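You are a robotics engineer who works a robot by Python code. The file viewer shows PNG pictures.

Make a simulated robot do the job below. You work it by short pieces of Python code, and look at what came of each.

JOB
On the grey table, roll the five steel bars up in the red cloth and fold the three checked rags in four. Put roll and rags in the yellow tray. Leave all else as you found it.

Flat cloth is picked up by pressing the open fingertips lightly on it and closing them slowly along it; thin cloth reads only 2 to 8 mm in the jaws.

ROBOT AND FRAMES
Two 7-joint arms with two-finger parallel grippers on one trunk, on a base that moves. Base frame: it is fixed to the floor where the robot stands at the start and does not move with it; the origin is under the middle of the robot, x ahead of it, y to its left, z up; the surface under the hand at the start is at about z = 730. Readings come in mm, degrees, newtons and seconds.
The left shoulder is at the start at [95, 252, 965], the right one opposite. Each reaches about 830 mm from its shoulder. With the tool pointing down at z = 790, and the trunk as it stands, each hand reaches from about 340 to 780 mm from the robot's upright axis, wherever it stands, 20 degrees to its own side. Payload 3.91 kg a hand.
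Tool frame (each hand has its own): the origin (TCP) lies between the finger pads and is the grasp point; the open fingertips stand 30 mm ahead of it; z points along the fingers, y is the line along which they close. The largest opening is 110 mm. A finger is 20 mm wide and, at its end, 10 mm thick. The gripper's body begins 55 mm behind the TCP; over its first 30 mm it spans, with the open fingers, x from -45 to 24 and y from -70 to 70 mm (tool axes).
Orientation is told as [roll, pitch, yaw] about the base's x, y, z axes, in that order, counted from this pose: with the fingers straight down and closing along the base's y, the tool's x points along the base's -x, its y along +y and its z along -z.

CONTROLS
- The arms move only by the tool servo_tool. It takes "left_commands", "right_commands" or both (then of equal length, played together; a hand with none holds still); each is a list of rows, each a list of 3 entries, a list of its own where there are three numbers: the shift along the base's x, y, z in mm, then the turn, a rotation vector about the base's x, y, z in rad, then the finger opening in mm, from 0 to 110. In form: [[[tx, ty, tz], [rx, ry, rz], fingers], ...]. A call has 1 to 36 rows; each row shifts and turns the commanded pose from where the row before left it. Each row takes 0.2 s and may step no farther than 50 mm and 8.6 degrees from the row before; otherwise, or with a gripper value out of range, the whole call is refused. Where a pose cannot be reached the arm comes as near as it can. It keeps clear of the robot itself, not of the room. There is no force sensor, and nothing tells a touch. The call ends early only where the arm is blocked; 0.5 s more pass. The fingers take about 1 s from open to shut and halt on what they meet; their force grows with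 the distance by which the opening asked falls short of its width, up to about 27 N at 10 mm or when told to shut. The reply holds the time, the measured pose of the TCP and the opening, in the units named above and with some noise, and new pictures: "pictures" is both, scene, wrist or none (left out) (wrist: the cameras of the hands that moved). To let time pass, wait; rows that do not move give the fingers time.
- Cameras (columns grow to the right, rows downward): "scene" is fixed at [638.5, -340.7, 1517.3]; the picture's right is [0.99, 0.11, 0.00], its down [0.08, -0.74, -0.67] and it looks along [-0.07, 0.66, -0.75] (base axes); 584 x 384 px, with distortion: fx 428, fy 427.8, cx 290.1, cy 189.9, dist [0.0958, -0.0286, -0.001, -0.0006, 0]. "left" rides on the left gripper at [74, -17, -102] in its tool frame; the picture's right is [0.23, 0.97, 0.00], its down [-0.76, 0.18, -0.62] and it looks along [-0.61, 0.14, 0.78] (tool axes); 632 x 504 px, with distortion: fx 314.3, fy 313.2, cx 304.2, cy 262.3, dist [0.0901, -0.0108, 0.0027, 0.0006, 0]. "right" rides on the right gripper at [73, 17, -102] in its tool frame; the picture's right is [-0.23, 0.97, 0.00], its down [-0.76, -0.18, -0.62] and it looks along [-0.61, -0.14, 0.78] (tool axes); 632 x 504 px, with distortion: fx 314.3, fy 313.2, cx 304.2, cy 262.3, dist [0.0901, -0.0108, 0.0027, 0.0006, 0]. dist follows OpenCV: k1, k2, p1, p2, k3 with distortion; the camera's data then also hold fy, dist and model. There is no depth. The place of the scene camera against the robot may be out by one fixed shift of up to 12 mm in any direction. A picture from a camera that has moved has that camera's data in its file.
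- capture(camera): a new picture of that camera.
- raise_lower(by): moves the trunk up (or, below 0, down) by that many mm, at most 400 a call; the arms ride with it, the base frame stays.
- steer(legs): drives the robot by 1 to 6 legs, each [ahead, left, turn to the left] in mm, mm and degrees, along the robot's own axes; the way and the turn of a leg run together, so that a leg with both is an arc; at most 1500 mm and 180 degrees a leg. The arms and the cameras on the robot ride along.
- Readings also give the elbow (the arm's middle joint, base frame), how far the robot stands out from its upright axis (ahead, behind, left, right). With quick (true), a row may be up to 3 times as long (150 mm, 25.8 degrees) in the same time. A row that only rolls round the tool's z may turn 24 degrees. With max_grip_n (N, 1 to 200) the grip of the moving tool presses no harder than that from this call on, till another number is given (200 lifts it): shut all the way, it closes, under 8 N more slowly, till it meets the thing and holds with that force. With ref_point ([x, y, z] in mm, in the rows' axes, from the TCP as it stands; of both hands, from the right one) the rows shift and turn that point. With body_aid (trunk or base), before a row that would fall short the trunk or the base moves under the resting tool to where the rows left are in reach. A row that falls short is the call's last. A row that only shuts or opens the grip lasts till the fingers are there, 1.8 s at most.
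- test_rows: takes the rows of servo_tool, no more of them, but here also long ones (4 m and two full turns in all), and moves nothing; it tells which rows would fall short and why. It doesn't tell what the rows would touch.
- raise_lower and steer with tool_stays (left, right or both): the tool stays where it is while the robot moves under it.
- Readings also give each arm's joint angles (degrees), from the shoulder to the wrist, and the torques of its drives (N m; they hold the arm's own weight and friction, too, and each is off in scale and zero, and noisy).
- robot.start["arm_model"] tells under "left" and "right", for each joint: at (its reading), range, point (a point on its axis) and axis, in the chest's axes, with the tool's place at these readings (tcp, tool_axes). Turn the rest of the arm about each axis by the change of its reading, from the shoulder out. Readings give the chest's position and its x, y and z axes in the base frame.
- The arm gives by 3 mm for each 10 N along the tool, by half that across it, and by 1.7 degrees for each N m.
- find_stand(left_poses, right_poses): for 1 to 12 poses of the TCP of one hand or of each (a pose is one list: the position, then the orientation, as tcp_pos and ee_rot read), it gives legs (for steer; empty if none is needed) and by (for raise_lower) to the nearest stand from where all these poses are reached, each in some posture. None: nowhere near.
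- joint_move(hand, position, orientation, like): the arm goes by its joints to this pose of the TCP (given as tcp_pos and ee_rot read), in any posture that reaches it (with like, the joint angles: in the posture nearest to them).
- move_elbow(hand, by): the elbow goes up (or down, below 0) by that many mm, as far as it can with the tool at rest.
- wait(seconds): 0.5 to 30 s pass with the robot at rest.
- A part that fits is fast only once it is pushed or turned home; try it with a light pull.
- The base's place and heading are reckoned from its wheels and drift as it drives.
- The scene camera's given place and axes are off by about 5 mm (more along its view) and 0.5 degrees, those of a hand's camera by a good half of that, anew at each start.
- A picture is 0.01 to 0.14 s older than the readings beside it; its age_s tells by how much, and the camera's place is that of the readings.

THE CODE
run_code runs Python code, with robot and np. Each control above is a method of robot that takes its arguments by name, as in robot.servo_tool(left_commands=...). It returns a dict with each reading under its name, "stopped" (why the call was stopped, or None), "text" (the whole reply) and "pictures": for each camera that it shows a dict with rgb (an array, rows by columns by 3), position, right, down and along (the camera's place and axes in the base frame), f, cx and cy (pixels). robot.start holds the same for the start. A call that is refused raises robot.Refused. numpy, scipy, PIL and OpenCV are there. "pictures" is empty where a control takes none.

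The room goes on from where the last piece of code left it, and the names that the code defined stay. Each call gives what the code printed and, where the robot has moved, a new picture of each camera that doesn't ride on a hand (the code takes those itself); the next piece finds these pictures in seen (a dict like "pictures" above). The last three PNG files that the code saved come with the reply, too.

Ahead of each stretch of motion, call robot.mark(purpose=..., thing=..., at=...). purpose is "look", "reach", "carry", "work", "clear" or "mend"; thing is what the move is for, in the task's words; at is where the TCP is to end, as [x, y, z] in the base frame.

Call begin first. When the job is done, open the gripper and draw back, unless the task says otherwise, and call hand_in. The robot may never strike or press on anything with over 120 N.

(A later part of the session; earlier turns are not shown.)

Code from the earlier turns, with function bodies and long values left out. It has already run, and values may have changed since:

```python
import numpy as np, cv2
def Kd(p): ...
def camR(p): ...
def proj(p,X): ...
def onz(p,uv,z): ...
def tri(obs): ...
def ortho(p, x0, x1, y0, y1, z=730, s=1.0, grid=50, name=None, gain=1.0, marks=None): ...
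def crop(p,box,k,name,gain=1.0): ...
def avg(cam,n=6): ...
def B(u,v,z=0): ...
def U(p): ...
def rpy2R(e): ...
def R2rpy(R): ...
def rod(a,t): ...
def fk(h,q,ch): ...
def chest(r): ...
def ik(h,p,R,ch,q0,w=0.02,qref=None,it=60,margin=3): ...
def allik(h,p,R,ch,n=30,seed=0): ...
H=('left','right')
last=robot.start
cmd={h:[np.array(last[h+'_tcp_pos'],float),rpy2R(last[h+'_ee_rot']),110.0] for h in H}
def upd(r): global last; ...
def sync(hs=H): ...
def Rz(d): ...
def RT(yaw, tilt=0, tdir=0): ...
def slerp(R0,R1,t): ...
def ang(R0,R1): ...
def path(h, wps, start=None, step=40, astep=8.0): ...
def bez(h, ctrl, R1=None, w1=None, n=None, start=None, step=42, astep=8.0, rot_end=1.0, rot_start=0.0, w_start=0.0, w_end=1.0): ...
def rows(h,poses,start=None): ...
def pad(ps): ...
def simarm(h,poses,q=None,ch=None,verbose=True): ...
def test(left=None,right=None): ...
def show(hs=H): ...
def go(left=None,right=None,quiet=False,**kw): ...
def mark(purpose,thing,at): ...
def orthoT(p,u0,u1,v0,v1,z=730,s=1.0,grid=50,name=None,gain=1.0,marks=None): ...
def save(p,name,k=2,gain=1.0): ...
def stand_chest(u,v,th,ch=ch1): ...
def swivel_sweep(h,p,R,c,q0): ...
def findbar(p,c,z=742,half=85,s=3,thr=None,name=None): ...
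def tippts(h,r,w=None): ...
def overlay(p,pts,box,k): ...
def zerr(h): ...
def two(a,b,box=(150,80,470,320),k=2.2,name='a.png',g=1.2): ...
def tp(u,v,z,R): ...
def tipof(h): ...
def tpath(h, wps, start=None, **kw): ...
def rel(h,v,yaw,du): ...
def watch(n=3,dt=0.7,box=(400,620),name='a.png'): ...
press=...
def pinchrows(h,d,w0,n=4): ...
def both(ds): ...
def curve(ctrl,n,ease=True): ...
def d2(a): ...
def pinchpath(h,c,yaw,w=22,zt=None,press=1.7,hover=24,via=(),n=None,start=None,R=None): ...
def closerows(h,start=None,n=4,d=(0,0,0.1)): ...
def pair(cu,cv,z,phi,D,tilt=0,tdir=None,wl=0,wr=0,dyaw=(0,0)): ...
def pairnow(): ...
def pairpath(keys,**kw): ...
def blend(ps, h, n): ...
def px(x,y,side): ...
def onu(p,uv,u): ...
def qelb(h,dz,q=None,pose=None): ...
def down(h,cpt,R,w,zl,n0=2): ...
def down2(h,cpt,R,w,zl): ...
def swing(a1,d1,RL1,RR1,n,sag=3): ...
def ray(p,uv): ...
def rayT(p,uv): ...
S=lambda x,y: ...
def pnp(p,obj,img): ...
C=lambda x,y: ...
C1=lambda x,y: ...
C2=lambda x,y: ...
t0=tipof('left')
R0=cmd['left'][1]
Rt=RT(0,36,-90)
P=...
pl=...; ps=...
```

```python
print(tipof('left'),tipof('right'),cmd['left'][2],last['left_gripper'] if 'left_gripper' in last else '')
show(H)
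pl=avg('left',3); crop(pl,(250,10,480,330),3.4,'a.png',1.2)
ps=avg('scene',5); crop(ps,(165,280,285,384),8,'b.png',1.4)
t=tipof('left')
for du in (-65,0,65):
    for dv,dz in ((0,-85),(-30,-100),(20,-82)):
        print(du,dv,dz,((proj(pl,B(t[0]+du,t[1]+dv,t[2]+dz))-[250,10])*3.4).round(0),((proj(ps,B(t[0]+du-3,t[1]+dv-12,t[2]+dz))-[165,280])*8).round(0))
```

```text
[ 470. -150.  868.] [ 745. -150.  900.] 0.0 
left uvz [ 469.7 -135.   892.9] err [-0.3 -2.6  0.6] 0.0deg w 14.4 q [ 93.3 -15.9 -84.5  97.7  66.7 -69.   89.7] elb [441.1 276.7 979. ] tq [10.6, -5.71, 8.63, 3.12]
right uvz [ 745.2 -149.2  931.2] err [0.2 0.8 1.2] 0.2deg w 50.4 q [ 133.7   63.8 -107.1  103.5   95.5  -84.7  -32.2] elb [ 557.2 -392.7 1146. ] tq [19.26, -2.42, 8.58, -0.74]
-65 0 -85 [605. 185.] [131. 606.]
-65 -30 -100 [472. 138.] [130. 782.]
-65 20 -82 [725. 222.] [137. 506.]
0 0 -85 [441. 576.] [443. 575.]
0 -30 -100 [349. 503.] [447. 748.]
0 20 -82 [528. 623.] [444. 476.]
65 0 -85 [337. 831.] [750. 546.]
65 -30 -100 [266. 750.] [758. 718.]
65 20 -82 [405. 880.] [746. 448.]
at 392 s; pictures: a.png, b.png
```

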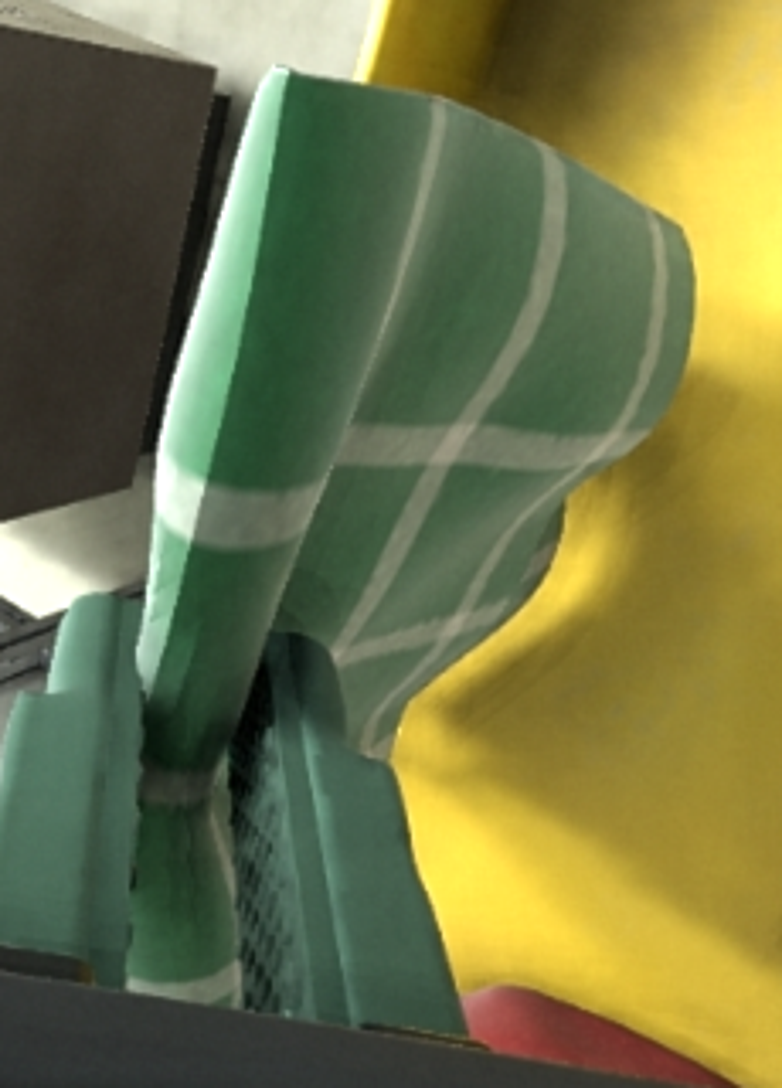

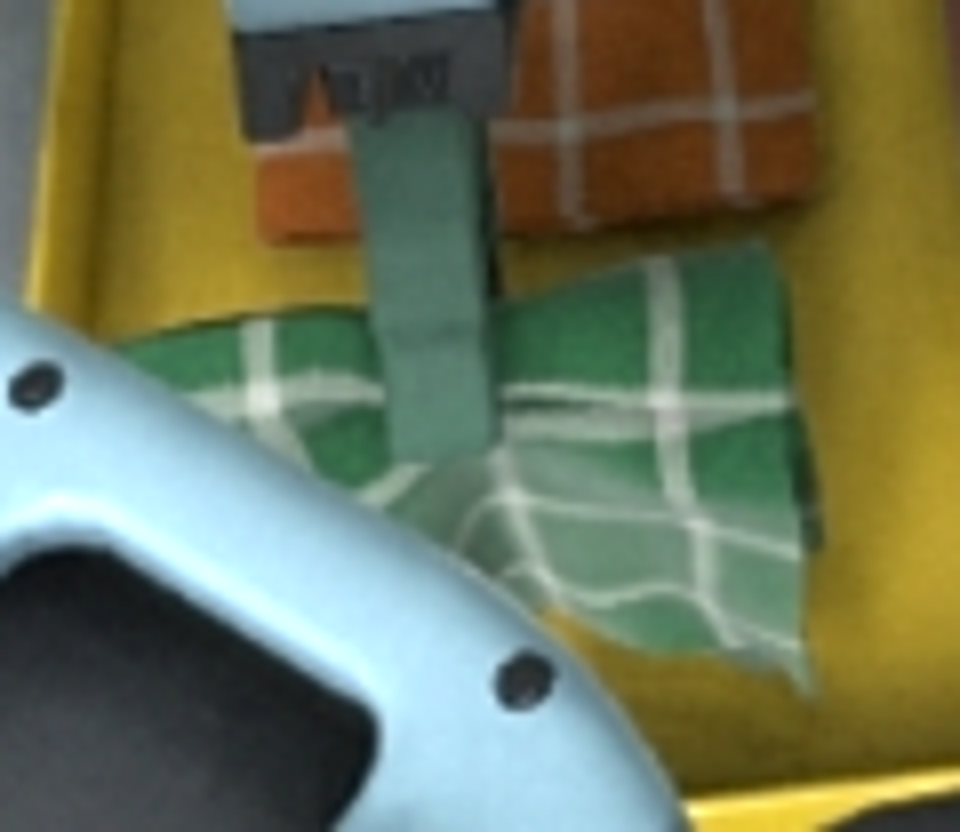

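```python
ks=[(-162,853,40),(-171,834,44),(-170,819,44),(-156,814,43),(-136,812,42),(-116,806,40),(-98,795,38),(-82,779,37),(-70,765,36),(-62,758,36),(-60,758,36)]
P=[(tp(470,v,z,RT(0,t,-90)),RT(0,t,-90),0) for v,z,t in ks]
mark('carry','green rag into the yellow tray',P[-1][0])
if test(P):
    go(P)
    pl=avg('left',3); crop(pl,(0,0,632,360),2,'a.png',1.0)
    ps=avg('scene',5); crop(ps,(150,220,330,384),5.5,'b.png',1.3)
    pr=avg('right',4); crop(pr,(452,0,632,240),4,'c.png',1.2)
```

```text
sim left q end [ 85.6   2.  -92.3 104.4  62.2 -59.2  80.9] elbow end [402.9 370.5 926.4] max v 370 min z 926 err 0.0
 test 11 rows: every row is in reach
t 394.6
left uvz [469.4 -44.9 782.8] err [-0.6 -2.6  0.5] 0.1deg w 14.4 q [ 85.9   1.6 -92.6 104.3  62.  -59.   81.5] elb [404.3 368.5 928.1] tq [10.87, -4.35, 7.68, 4.21]
at 395 s; pictures: scene, a.png, b.png, c.png
```

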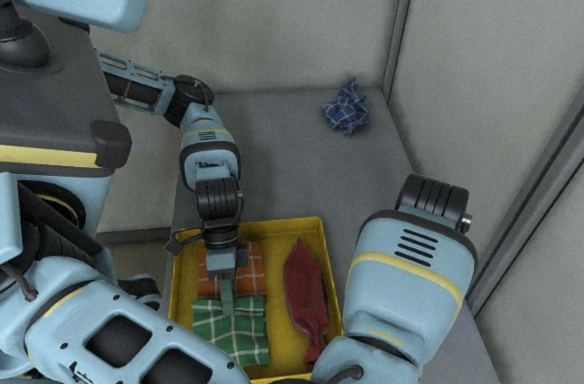

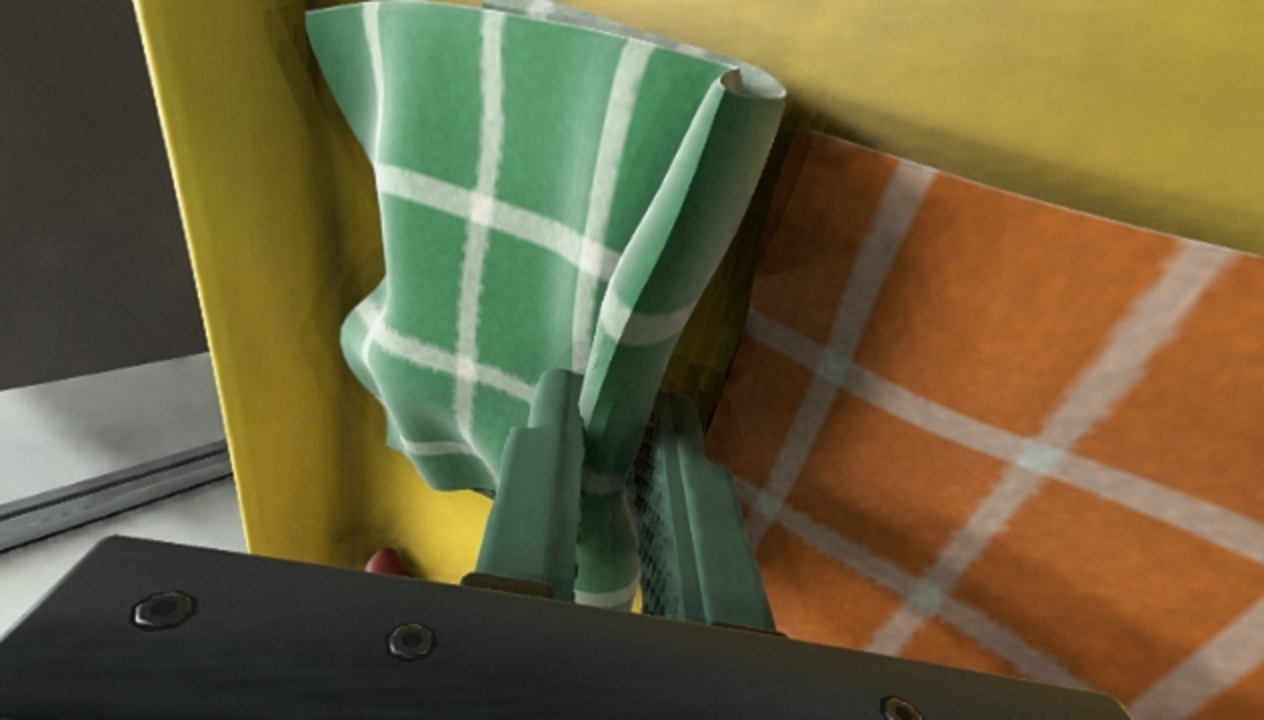

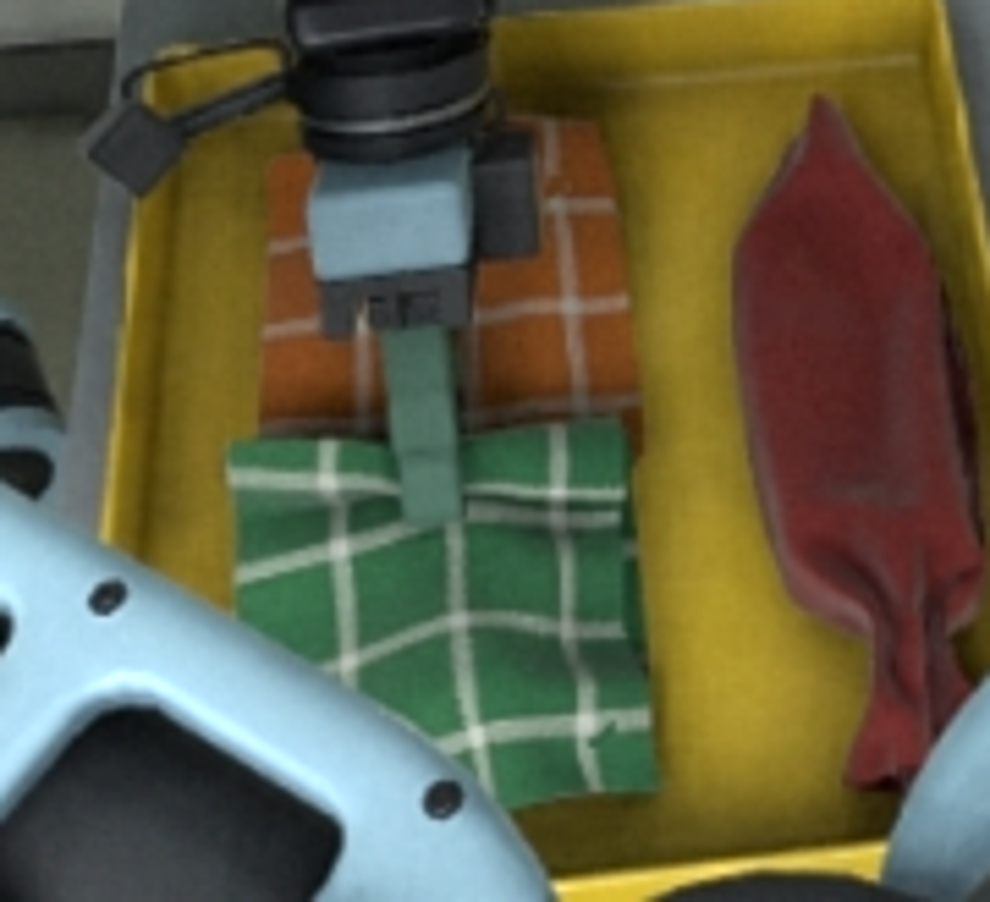

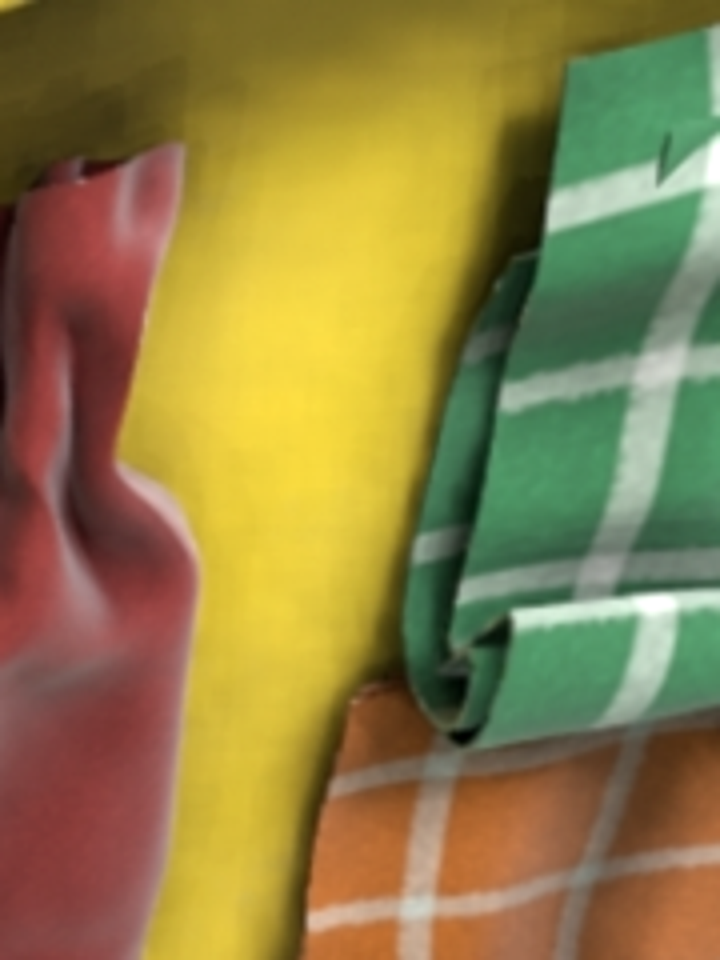

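```python
ks=[(-59,761,36,24),(-56,765,36,36),(-51,770,35,44),(-42,784,34,46),(-28,806,33,46),(-10,836,32,46),(15,870,30,46)]
P=[(tp(470,v,z,RT(0,t,-90)),RT(0,t,-90),w) for v,z,t,w in ks]
mark('clear','green rag',P[-1][0])
if test(P):
    go(P,max_grip_n=200)
    pl=avg('left',3); crop(pl,(0,0,632,360),2,'a.png',1.0)
    ps=avg('scene',5); crop(ps,(150,220,330,384),5.5,'b.png',1.3)
    pr=avg('right',4); crop(pr,(452,0,632,240),4,'c.png',1.2)
```

```text
sim left q end [ 99.    9.5 -82.4 118.5  76.1 -72.8  86.5] elbow end [ 422.9  424.1 1000.6] max v 424 min z 929 err 0.1
 test 7 rows: every row is in reach
t 396.8
left uvz [469.2  27.8 896.3] err [-0.8 -2.2  0.3] 0.2deg w 46.2 q [ 99.1   9.1 -82.3 118.5  76.1 -73.   86.6] elb [ 424.   421.7 1000. ] tq [12.64, -2.4, 8.68, 1.57]
at 397 s; pictures: scene, a.png, b.png, c.png
```

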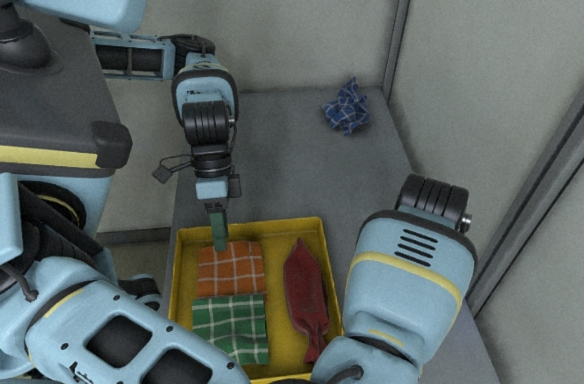

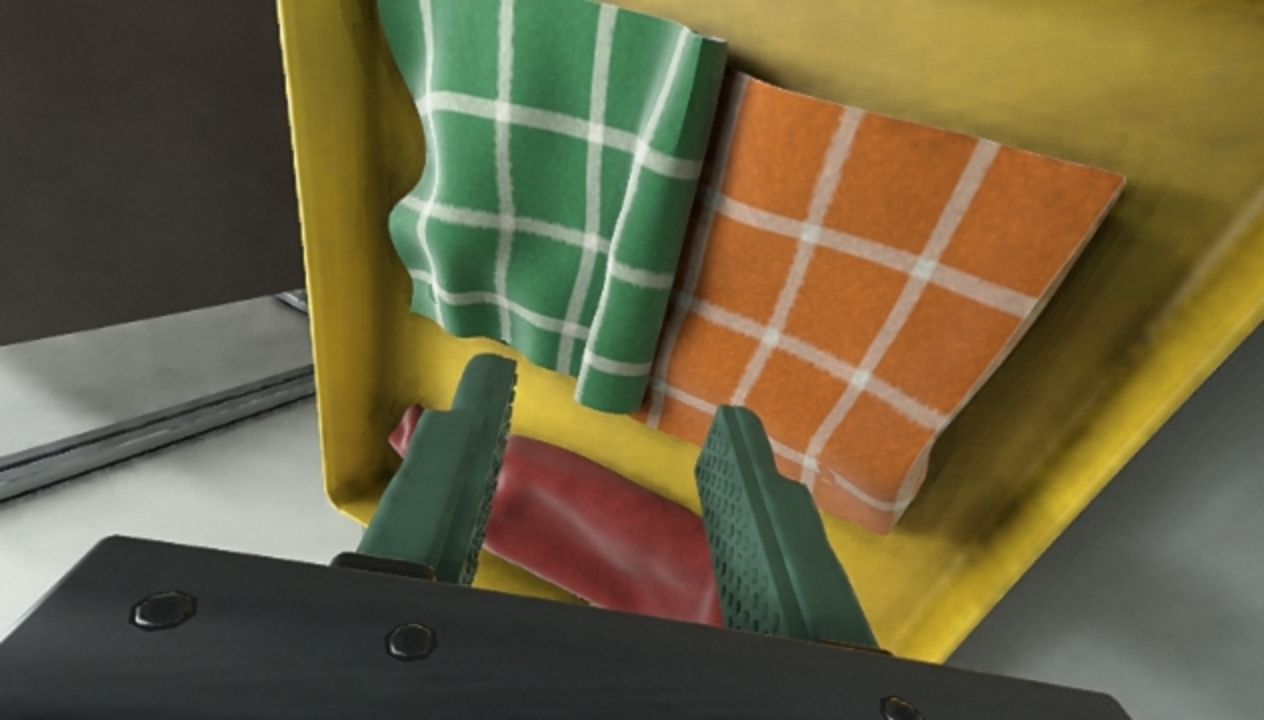

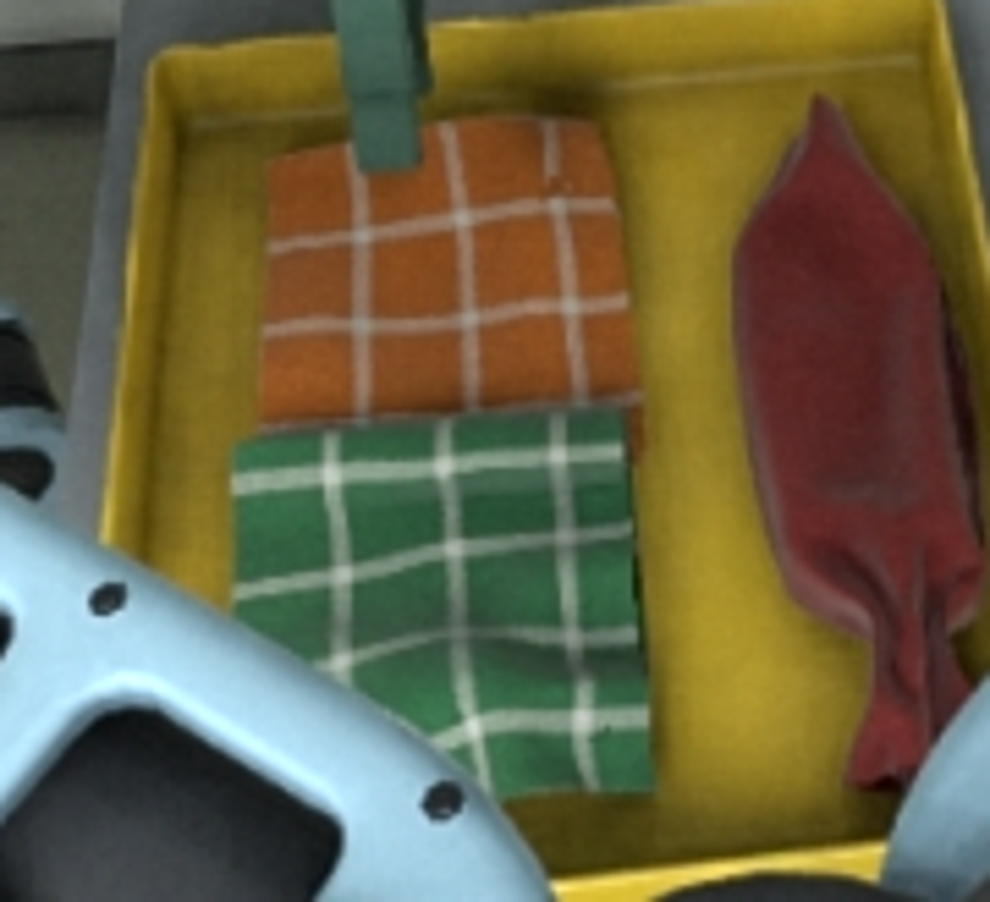

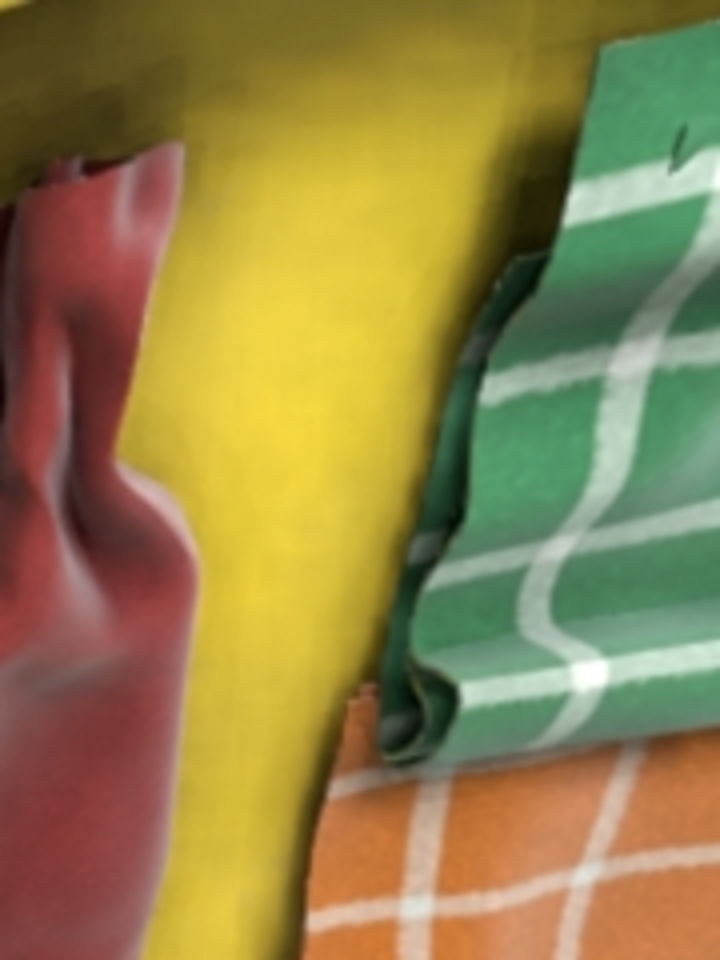

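```python
for nm,a,b in (('loop far end',(288.5,201),(150+621/5.5,220+451/5.5)),('loop mid',(305,130),(150+445/5.5,220+468/5.5)),('top far corner',(206,155),(150+655/5.5,220+790/5.5)),('ridge',(207,105),(150+472/5.5,220+725/5.5)),('orange x',(462,135),(150+362/5.5,220+237/5.5))):
    X=tri([(pl,a),(ps,b)]); print(nm,U(X[0]).round(0),np.round(X[1][0],1))
for nm,a,b in (('loop far end',(288.5,201),(567,172.5)),('top far corner',(206,155),(602,11))):
    X=tri([(pl,a),(pr,b)]); print(nm,U(X[0]).round(0),np.round(X[1][0],1))
print('bottom far corner',U(onz(pr,(452+510/4,262/4),738)))
orthoT(pl,380,600,-210,130,z=745,s=3,name='a.png',gain=1.1)
```

```text
loop far end [540. -59. 745.] 1.7
loop mid [476. -59. 742.] 3.9
top far corner [ 544. -173.  734.] 4.2
ridge [ 486. -154.  754.] 4.2
orange x [443.  55. 719.] 1.5
loop far end [532. -54. 756.] 0.6
top far corner [ 535. -166.  743.] 0.3
bottom far corner [ 534.7 -134.2  738. ]
at 397 s; pictures: a.png
```

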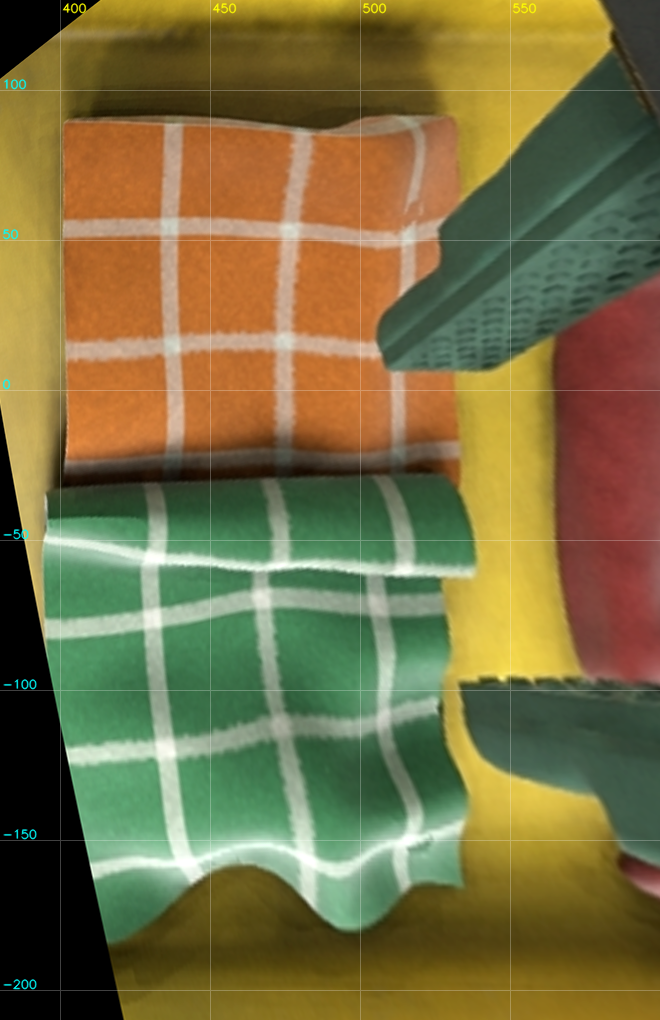

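```python
Rs=RT(0,14,-90)
P=bez('left',[tp(470,-40,850,RT(0,22,-90)),tp(468,-84,810,Rs),tp(468,-84,765,Rs)],Rs,0,n=6,w_end=0.7)
for v,z in ((-83,748),(-68,747),(-52,751),(-36,757),(-20,757),(-4,756),(8,766),(22,800),(45,840)):
    P.append((tp(468,v,z,Rs),Rs,0))
mark('work','green rag, flatten its fold',P[-3][0])
if test(P):
    go(P)
    pl=avg('left',3); crop(pl,(0,0,632,360),2,'a.png',1.0)
    ps=avg('scene',5); crop(ps,(150,220,330,384),5.5,'b.png',1.3)
    pr=avg('right',4); crop(pr,(452,0,632,240),4,'c.png',1.2)
```

```text
sim left q end [105.6   5.4 -89.4 115.9  77.5 -81.2  90.4] elbow end [ 441.   405.  1032.2] max v 405 min z 979 err 0.0
 test 15 rows: every row is in reach
t 400.4
left uvz [467.3  49.9 869.6] err [-0.7 -2.4  0.5] 0.3deg w 0.0 q [105.5   5.2 -89.4 115.9  77.4 -81.   90.4] elb [ 441.9  403.9 1032.2] tq [12.44, -2.47, 8.39, 1.38]
at 400 s; pictures: scene, a.png, b.png, c.png
```

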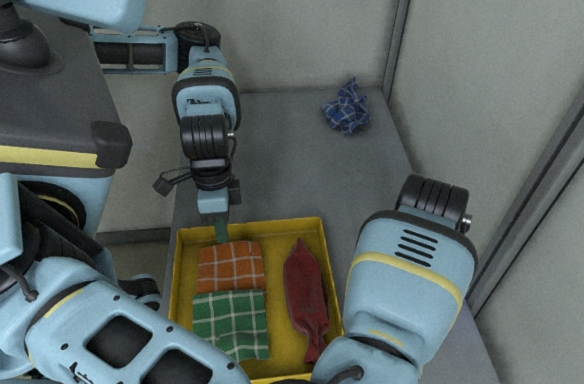

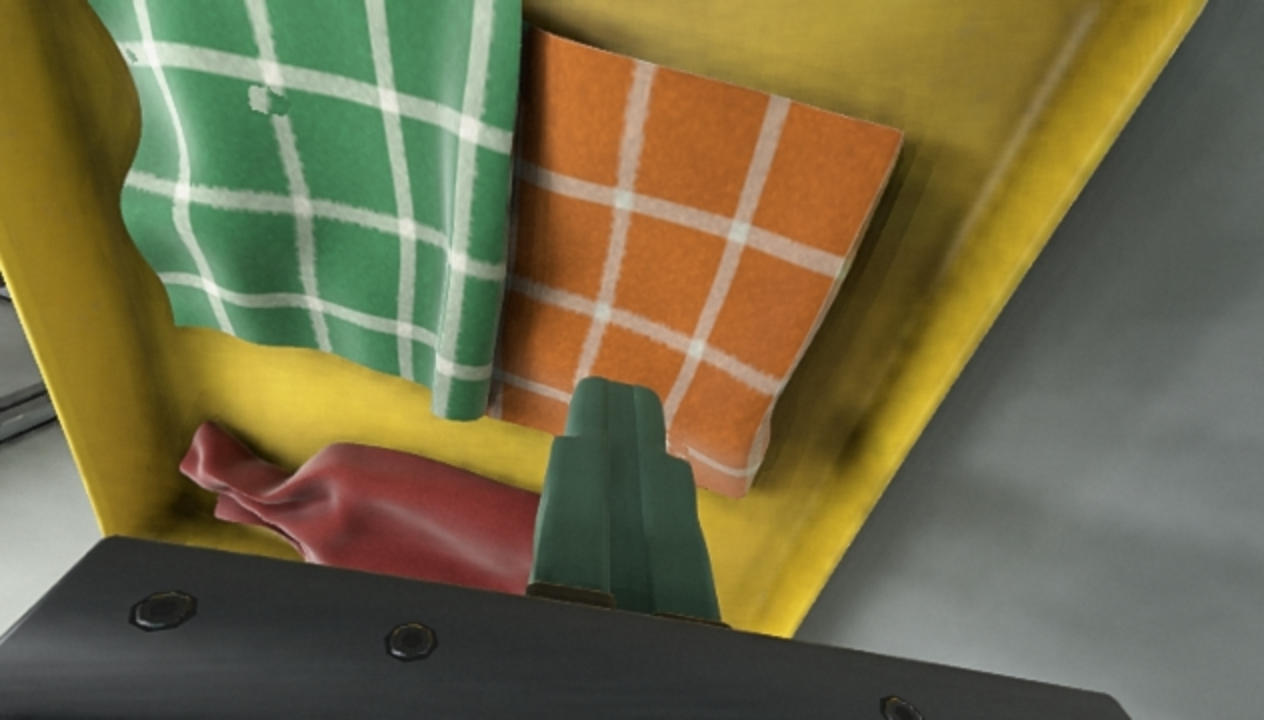

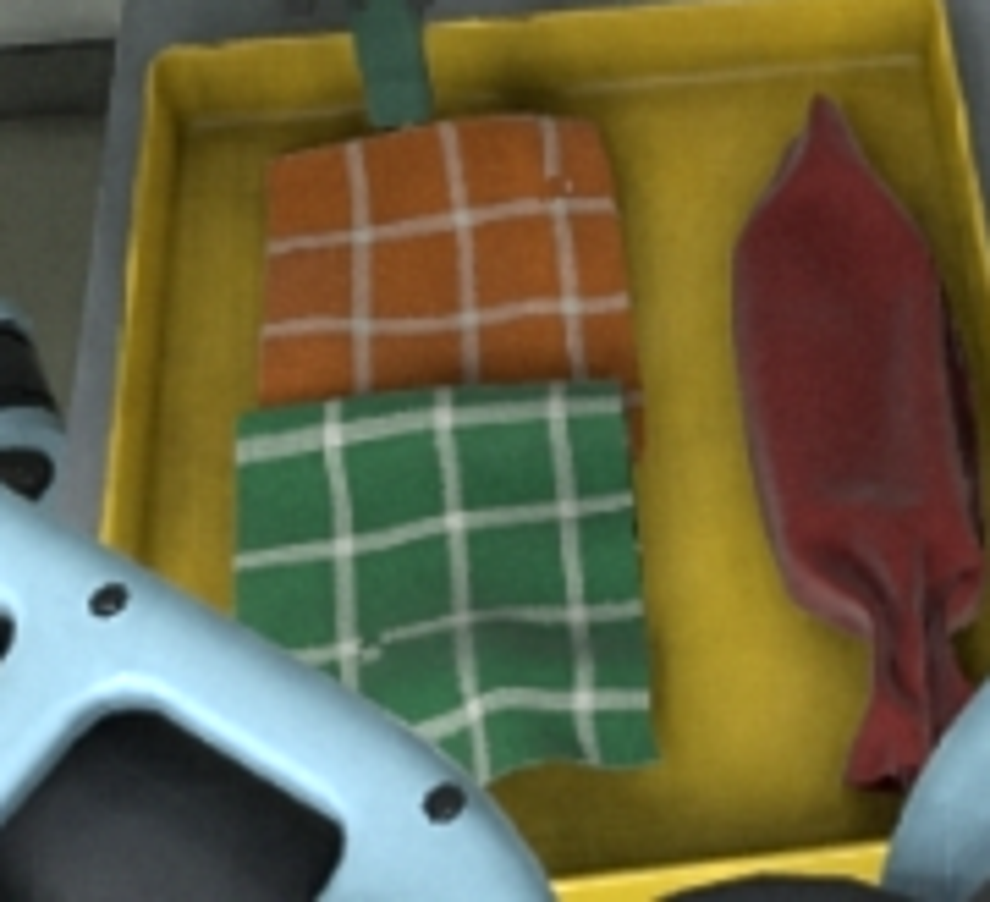

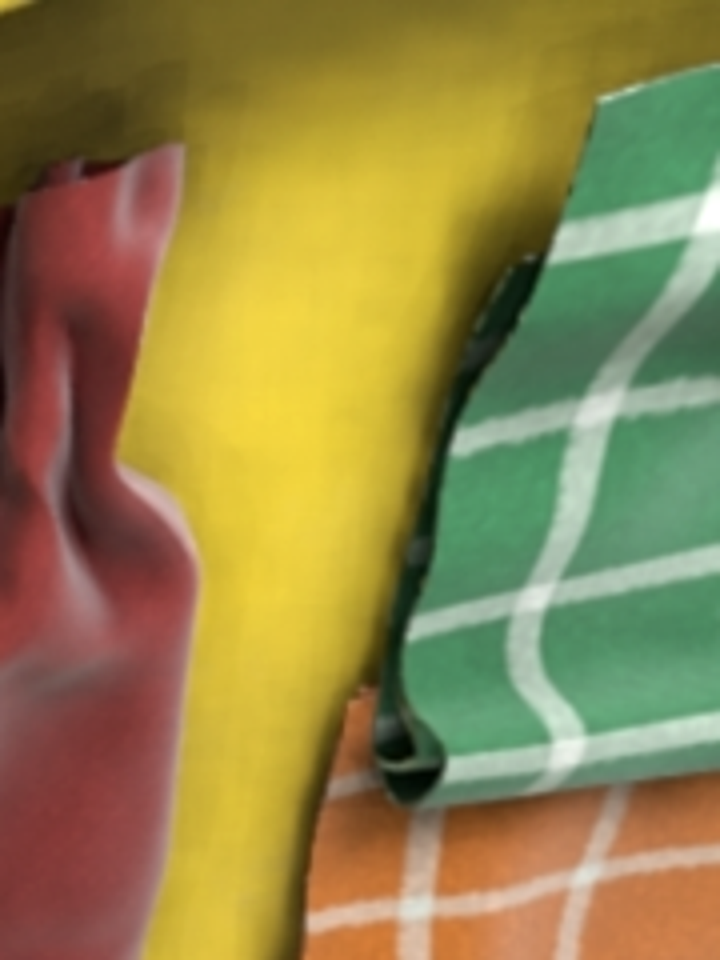

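```python
Rb_=RT(12,30,12)
P=bez('left',[tp(500,180,890,RT(4,10,-30)),tp(680,390,870,Rb_),tp(770,440,810,Rb_)],Rb_,0,n=13)
mark('reach','blue rag, near corner',P[-1][0])
ok=test(P); q,E,_=simarm('left',P,verbose=False); print(E[:,1].round(0))
if ok and E[:,1].max()<603:
    go(P)
    pl=avg('left',4); crop(pl,(100,0,632,340),2.2,'c.png',1.3); orthoT(pl,720,920,400,620,z=730,s=5,name='a.png',gain=1.4)
```

```text
sim left q end [107.1  28.3 -89.3  72.4  60.9 -59.1  44.1] elbow end [ 374.7  519.  1047. ] max v 556 min z 1045 err 0.0
 test 13 rows: every row is in reach
[436. 465. 491. 513. 531. 544. 551. 555. 556. 553. 546. 535. 519.]
t 403.6
left uvz [754.5 435.  837.3] err [-0.9 -1.8  1.3] 0.2deg w 0.0 q [106.7  28.2 -88.5  72.4  60.7 -59.8  44. ] elb [ 374.7  518.2 1046. ] tq [18.19, 0.44, 8.15, 1.16]
at 404 s; pictures: scene, c.png, a.png
```

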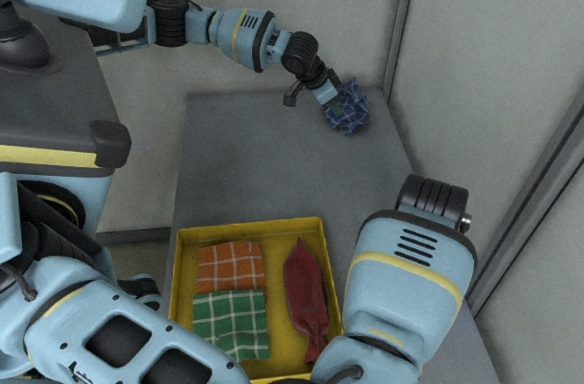

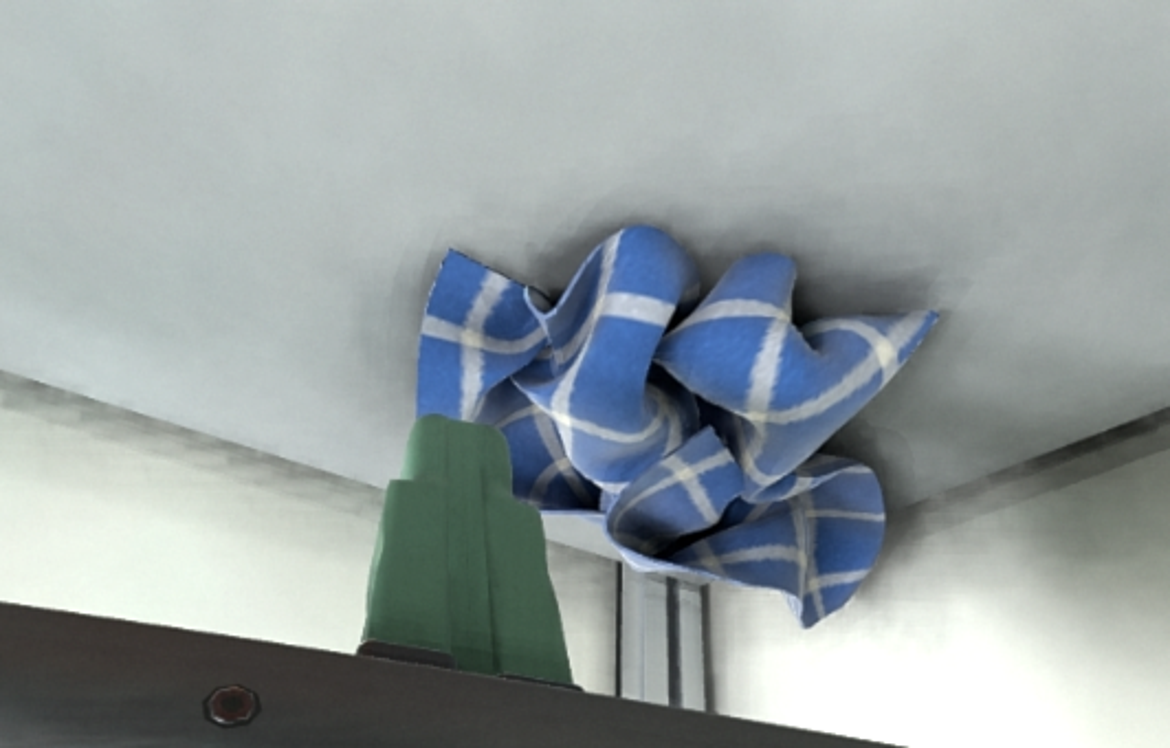

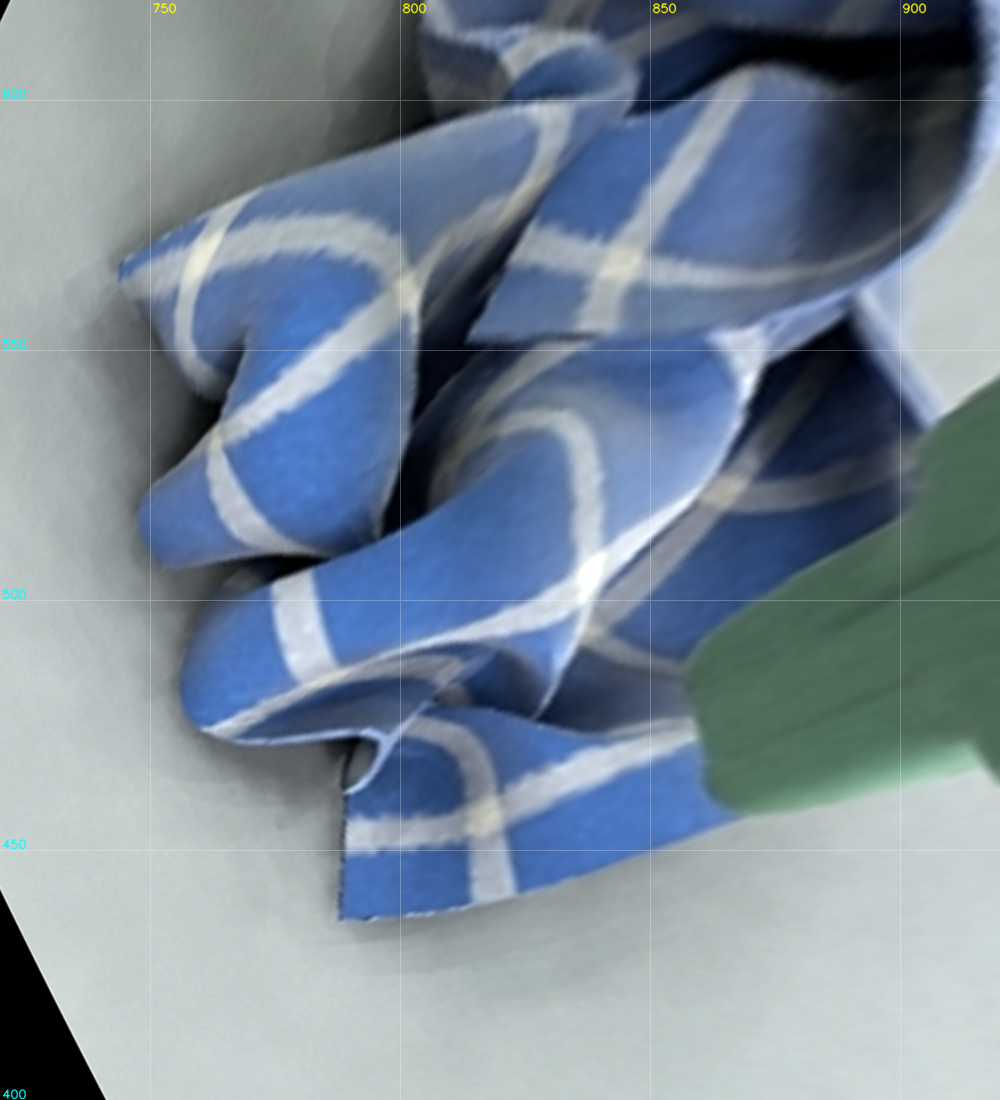

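```python
def ct(u,v,z,yaw,t=30):
    R=RT(yaw,t,yaw); e=d2(yaw)*10*np.cos(np.radians(t)); return (tp(u+e[0],v+e[1],z+10*np.sin(np.radians(t)),R),R,0)
P=path('left',[ct(797,448,765,5)+(2,),ct(797,448,750,5)+(1,),ct(797,448,750,5)+(1,),ct(797,448,737,5)+(1,),ct(797,448,727.6,5)+(1,),ct(797,448,727.6,5)+(1,)])
mark('reach','blue rag, near corner',P[-1][0])
if test(P):
    go(P); print(zerr('left')); press(['left']); print(zerr('left'))
    pl=avg('left',2); crop(pl,(150,40,500,300),3,'c.png',1.3)
```

```text
sim left q end [100.1  18.2 -87.9  48.   67.9 -46.9  22. ] elbow end [ 400.4  468.9 1006.7] max v 503 min z 1007 err 0.1
 test 7 rows: every row is in reach
t 405.4
left uvz [790.1 445.  760.1] err [-0.6 -2.4  1.5] 0.3deg w 0.0 q [100.4  18.5 -88.6  48.9  68.2 -46.6  22.6] elb [ 400.2  471.3 1009. ] tq [18.46, -0.7, 5.9, 0.8]
1.5192378864668399
1.5192378864668399
at 405 s; pictures: scene, c.png
```

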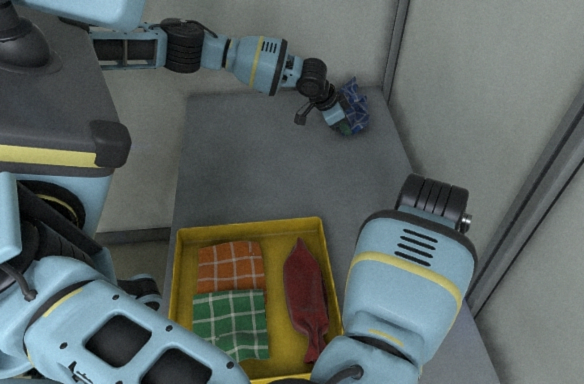

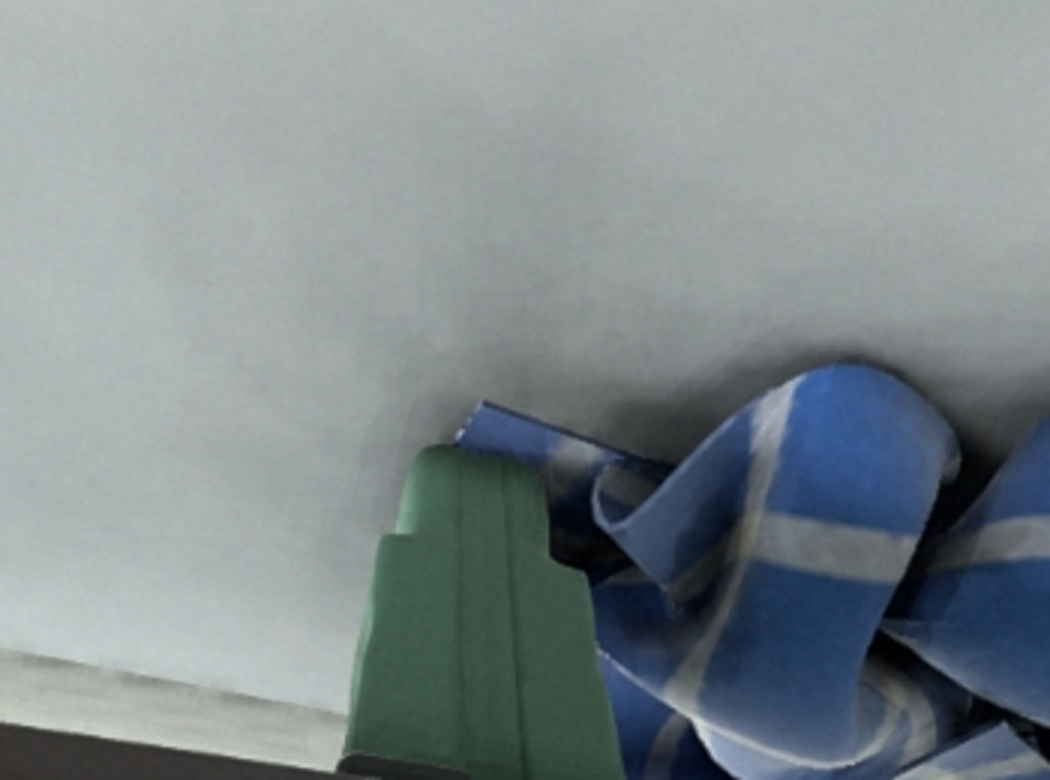

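```python
zc=727.4
pts_=[(795,440),(790,424),(782,404),(770,383),(755,362),(738,342),(719,324),(699,308),(682,296),(672,289)]
P=[ct(u,v,zc,5-30*(i+1)/len(pts_)) for i,(u,v) in enumerate(pts_)]
mark('work','blue rag, draw its corner nearer',P[-1][0])
if test(P):
    go(P); print(zerr('left'))
    pl=avg('left',3); crop(pl,(100,0,632,340),2.2,'c.png',1.3)
    ps=avg('scene',5); orthoT(ps,600,940,240,680,z=735,s=2.4,name='a.png',gain=1.5)
```

```text
sim left q end [ 98.8  30.6 -94.7  92.8  57.8 -48.8  27.3] elbow end [ 353.2  524.3 1005. ] max v 524 min z 1004 err 0.0
 test 10 rows: every row is in reach
t 407.8
left uvz [665.  288.8 760.1] err [-1.3 -2.8  1.7] 0.2deg w 0.0 q [ 98.9  30.5 -94.7  93.4  57.6 -49.1  27.7] elb [ 353.5  524.6 1005. ] tq [14.42, 0.34, 7.32, 1.99]
1.7192378864668854
at 408 s; pictures: scene, c.png, a.png
```

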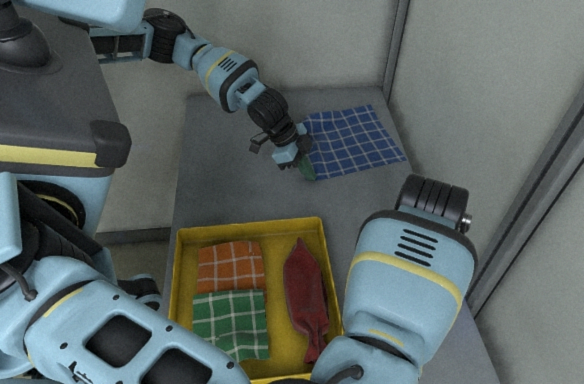

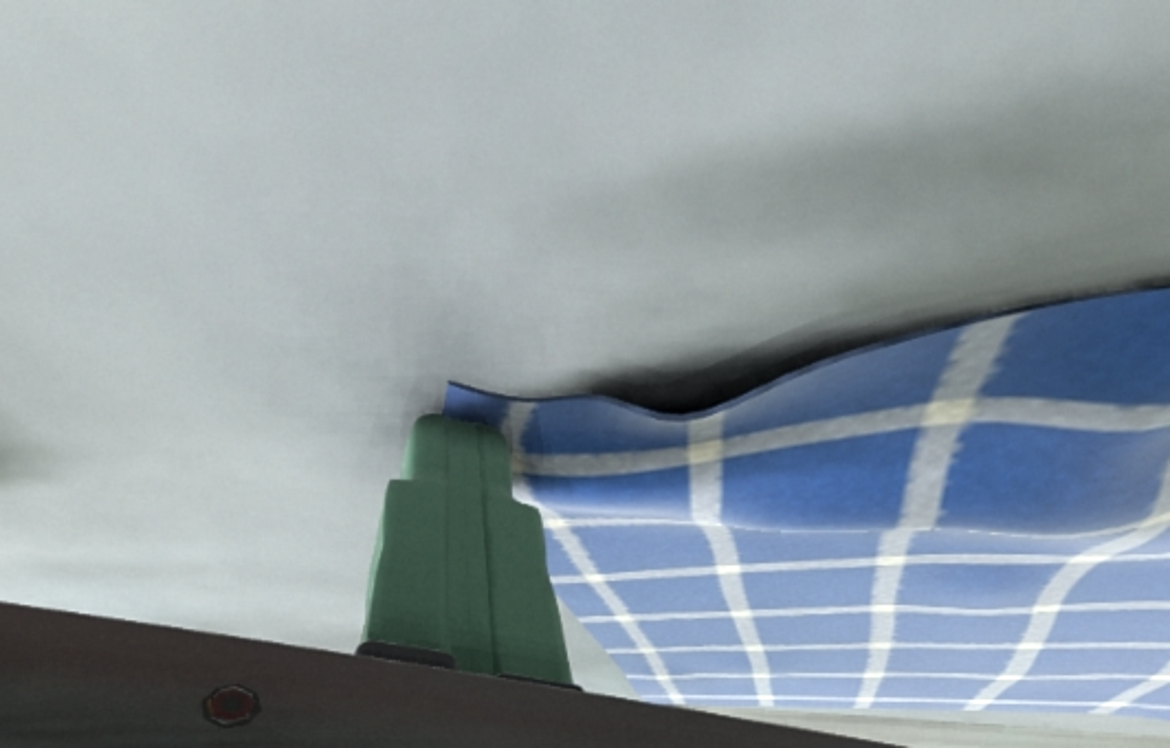

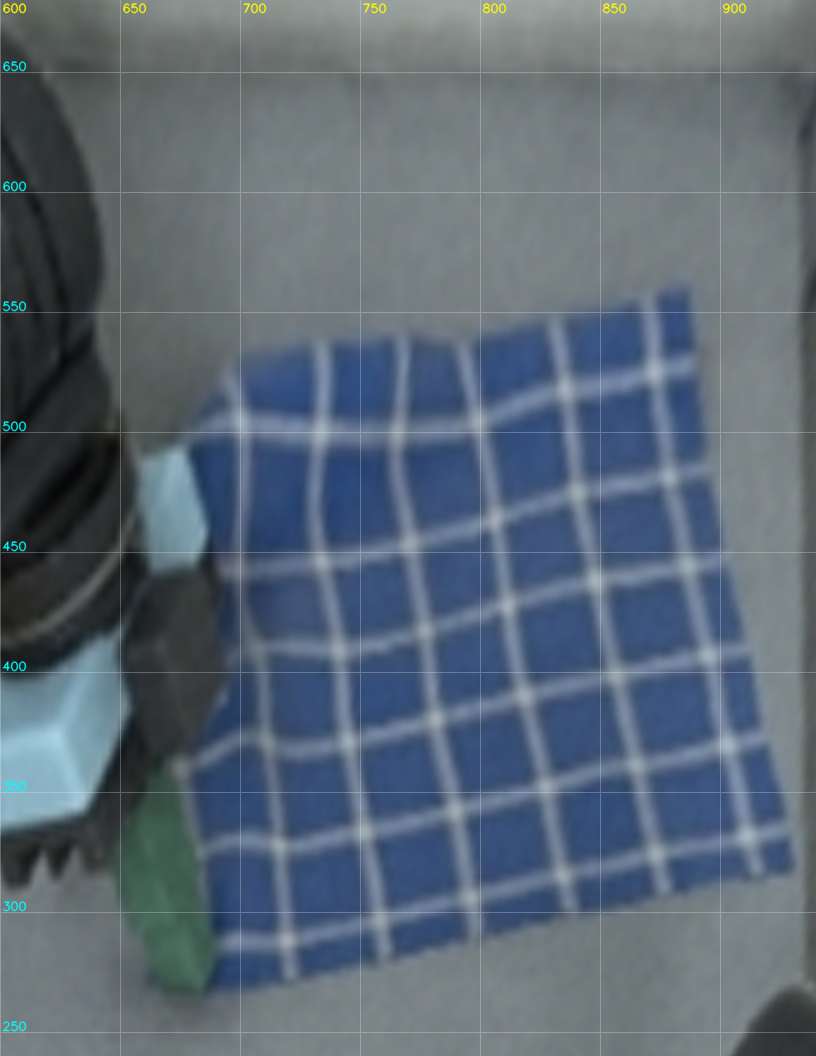

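```python
n=10; P=[]
for i in range(1,n+1):
    f=(1-np.cos(np.pi*(0.15+0.85*i/n)))/2; f=(f-(1-np.cos(np.pi*0.15))/2)/(1-(1-np.cos(np.pi*0.15))/2)
    P.append(ct(672-222*f,289+14*f,zc+0.5*f,-25+5*f,30-26*f))
mark('work','blue rag, draw it nearer',P[-1][0])
ok=test(P); q,E,_=simarm('left',P,verbose=False); print(E[:,1].round(0))
if ok and E[:,1].max()<602:
    go(P); print(zerr('left'))
    pl=avg('left',3); crop(pl,(100,0,632,340),2.2,'c.png',1.3)
    ps=avg('scene',5); orthoT(ps,400,840,130,600,z=732,s=2.2,name='a.png',gain=1.5)
```

```text
sim left q end [ 100.2   42.4 -101.4  124.8   61.5  -76.2   47.5] elbow end [ 302.7  569.2 1019.9] max v 569 min z 1007 err 0.0
 test 10 rows: every row is in reach
[530. 537. 544. 550. 556. 561. 565. 567. 569. 569.]
t 410.0
left uvz [456.2 297.1 760.9] err [-1.2 -3.3  2.4] 0.4deg w 0.0 q [ 100.1   42.2 -100.9  125.5   61.1  -76.9   48.1] elb [ 303.1  568.9 1017.9] tq [10.2, 0.84, 5.41, 2.27]
2.375513754764029
at 410 s; pictures: scene, c.png, a.png
```

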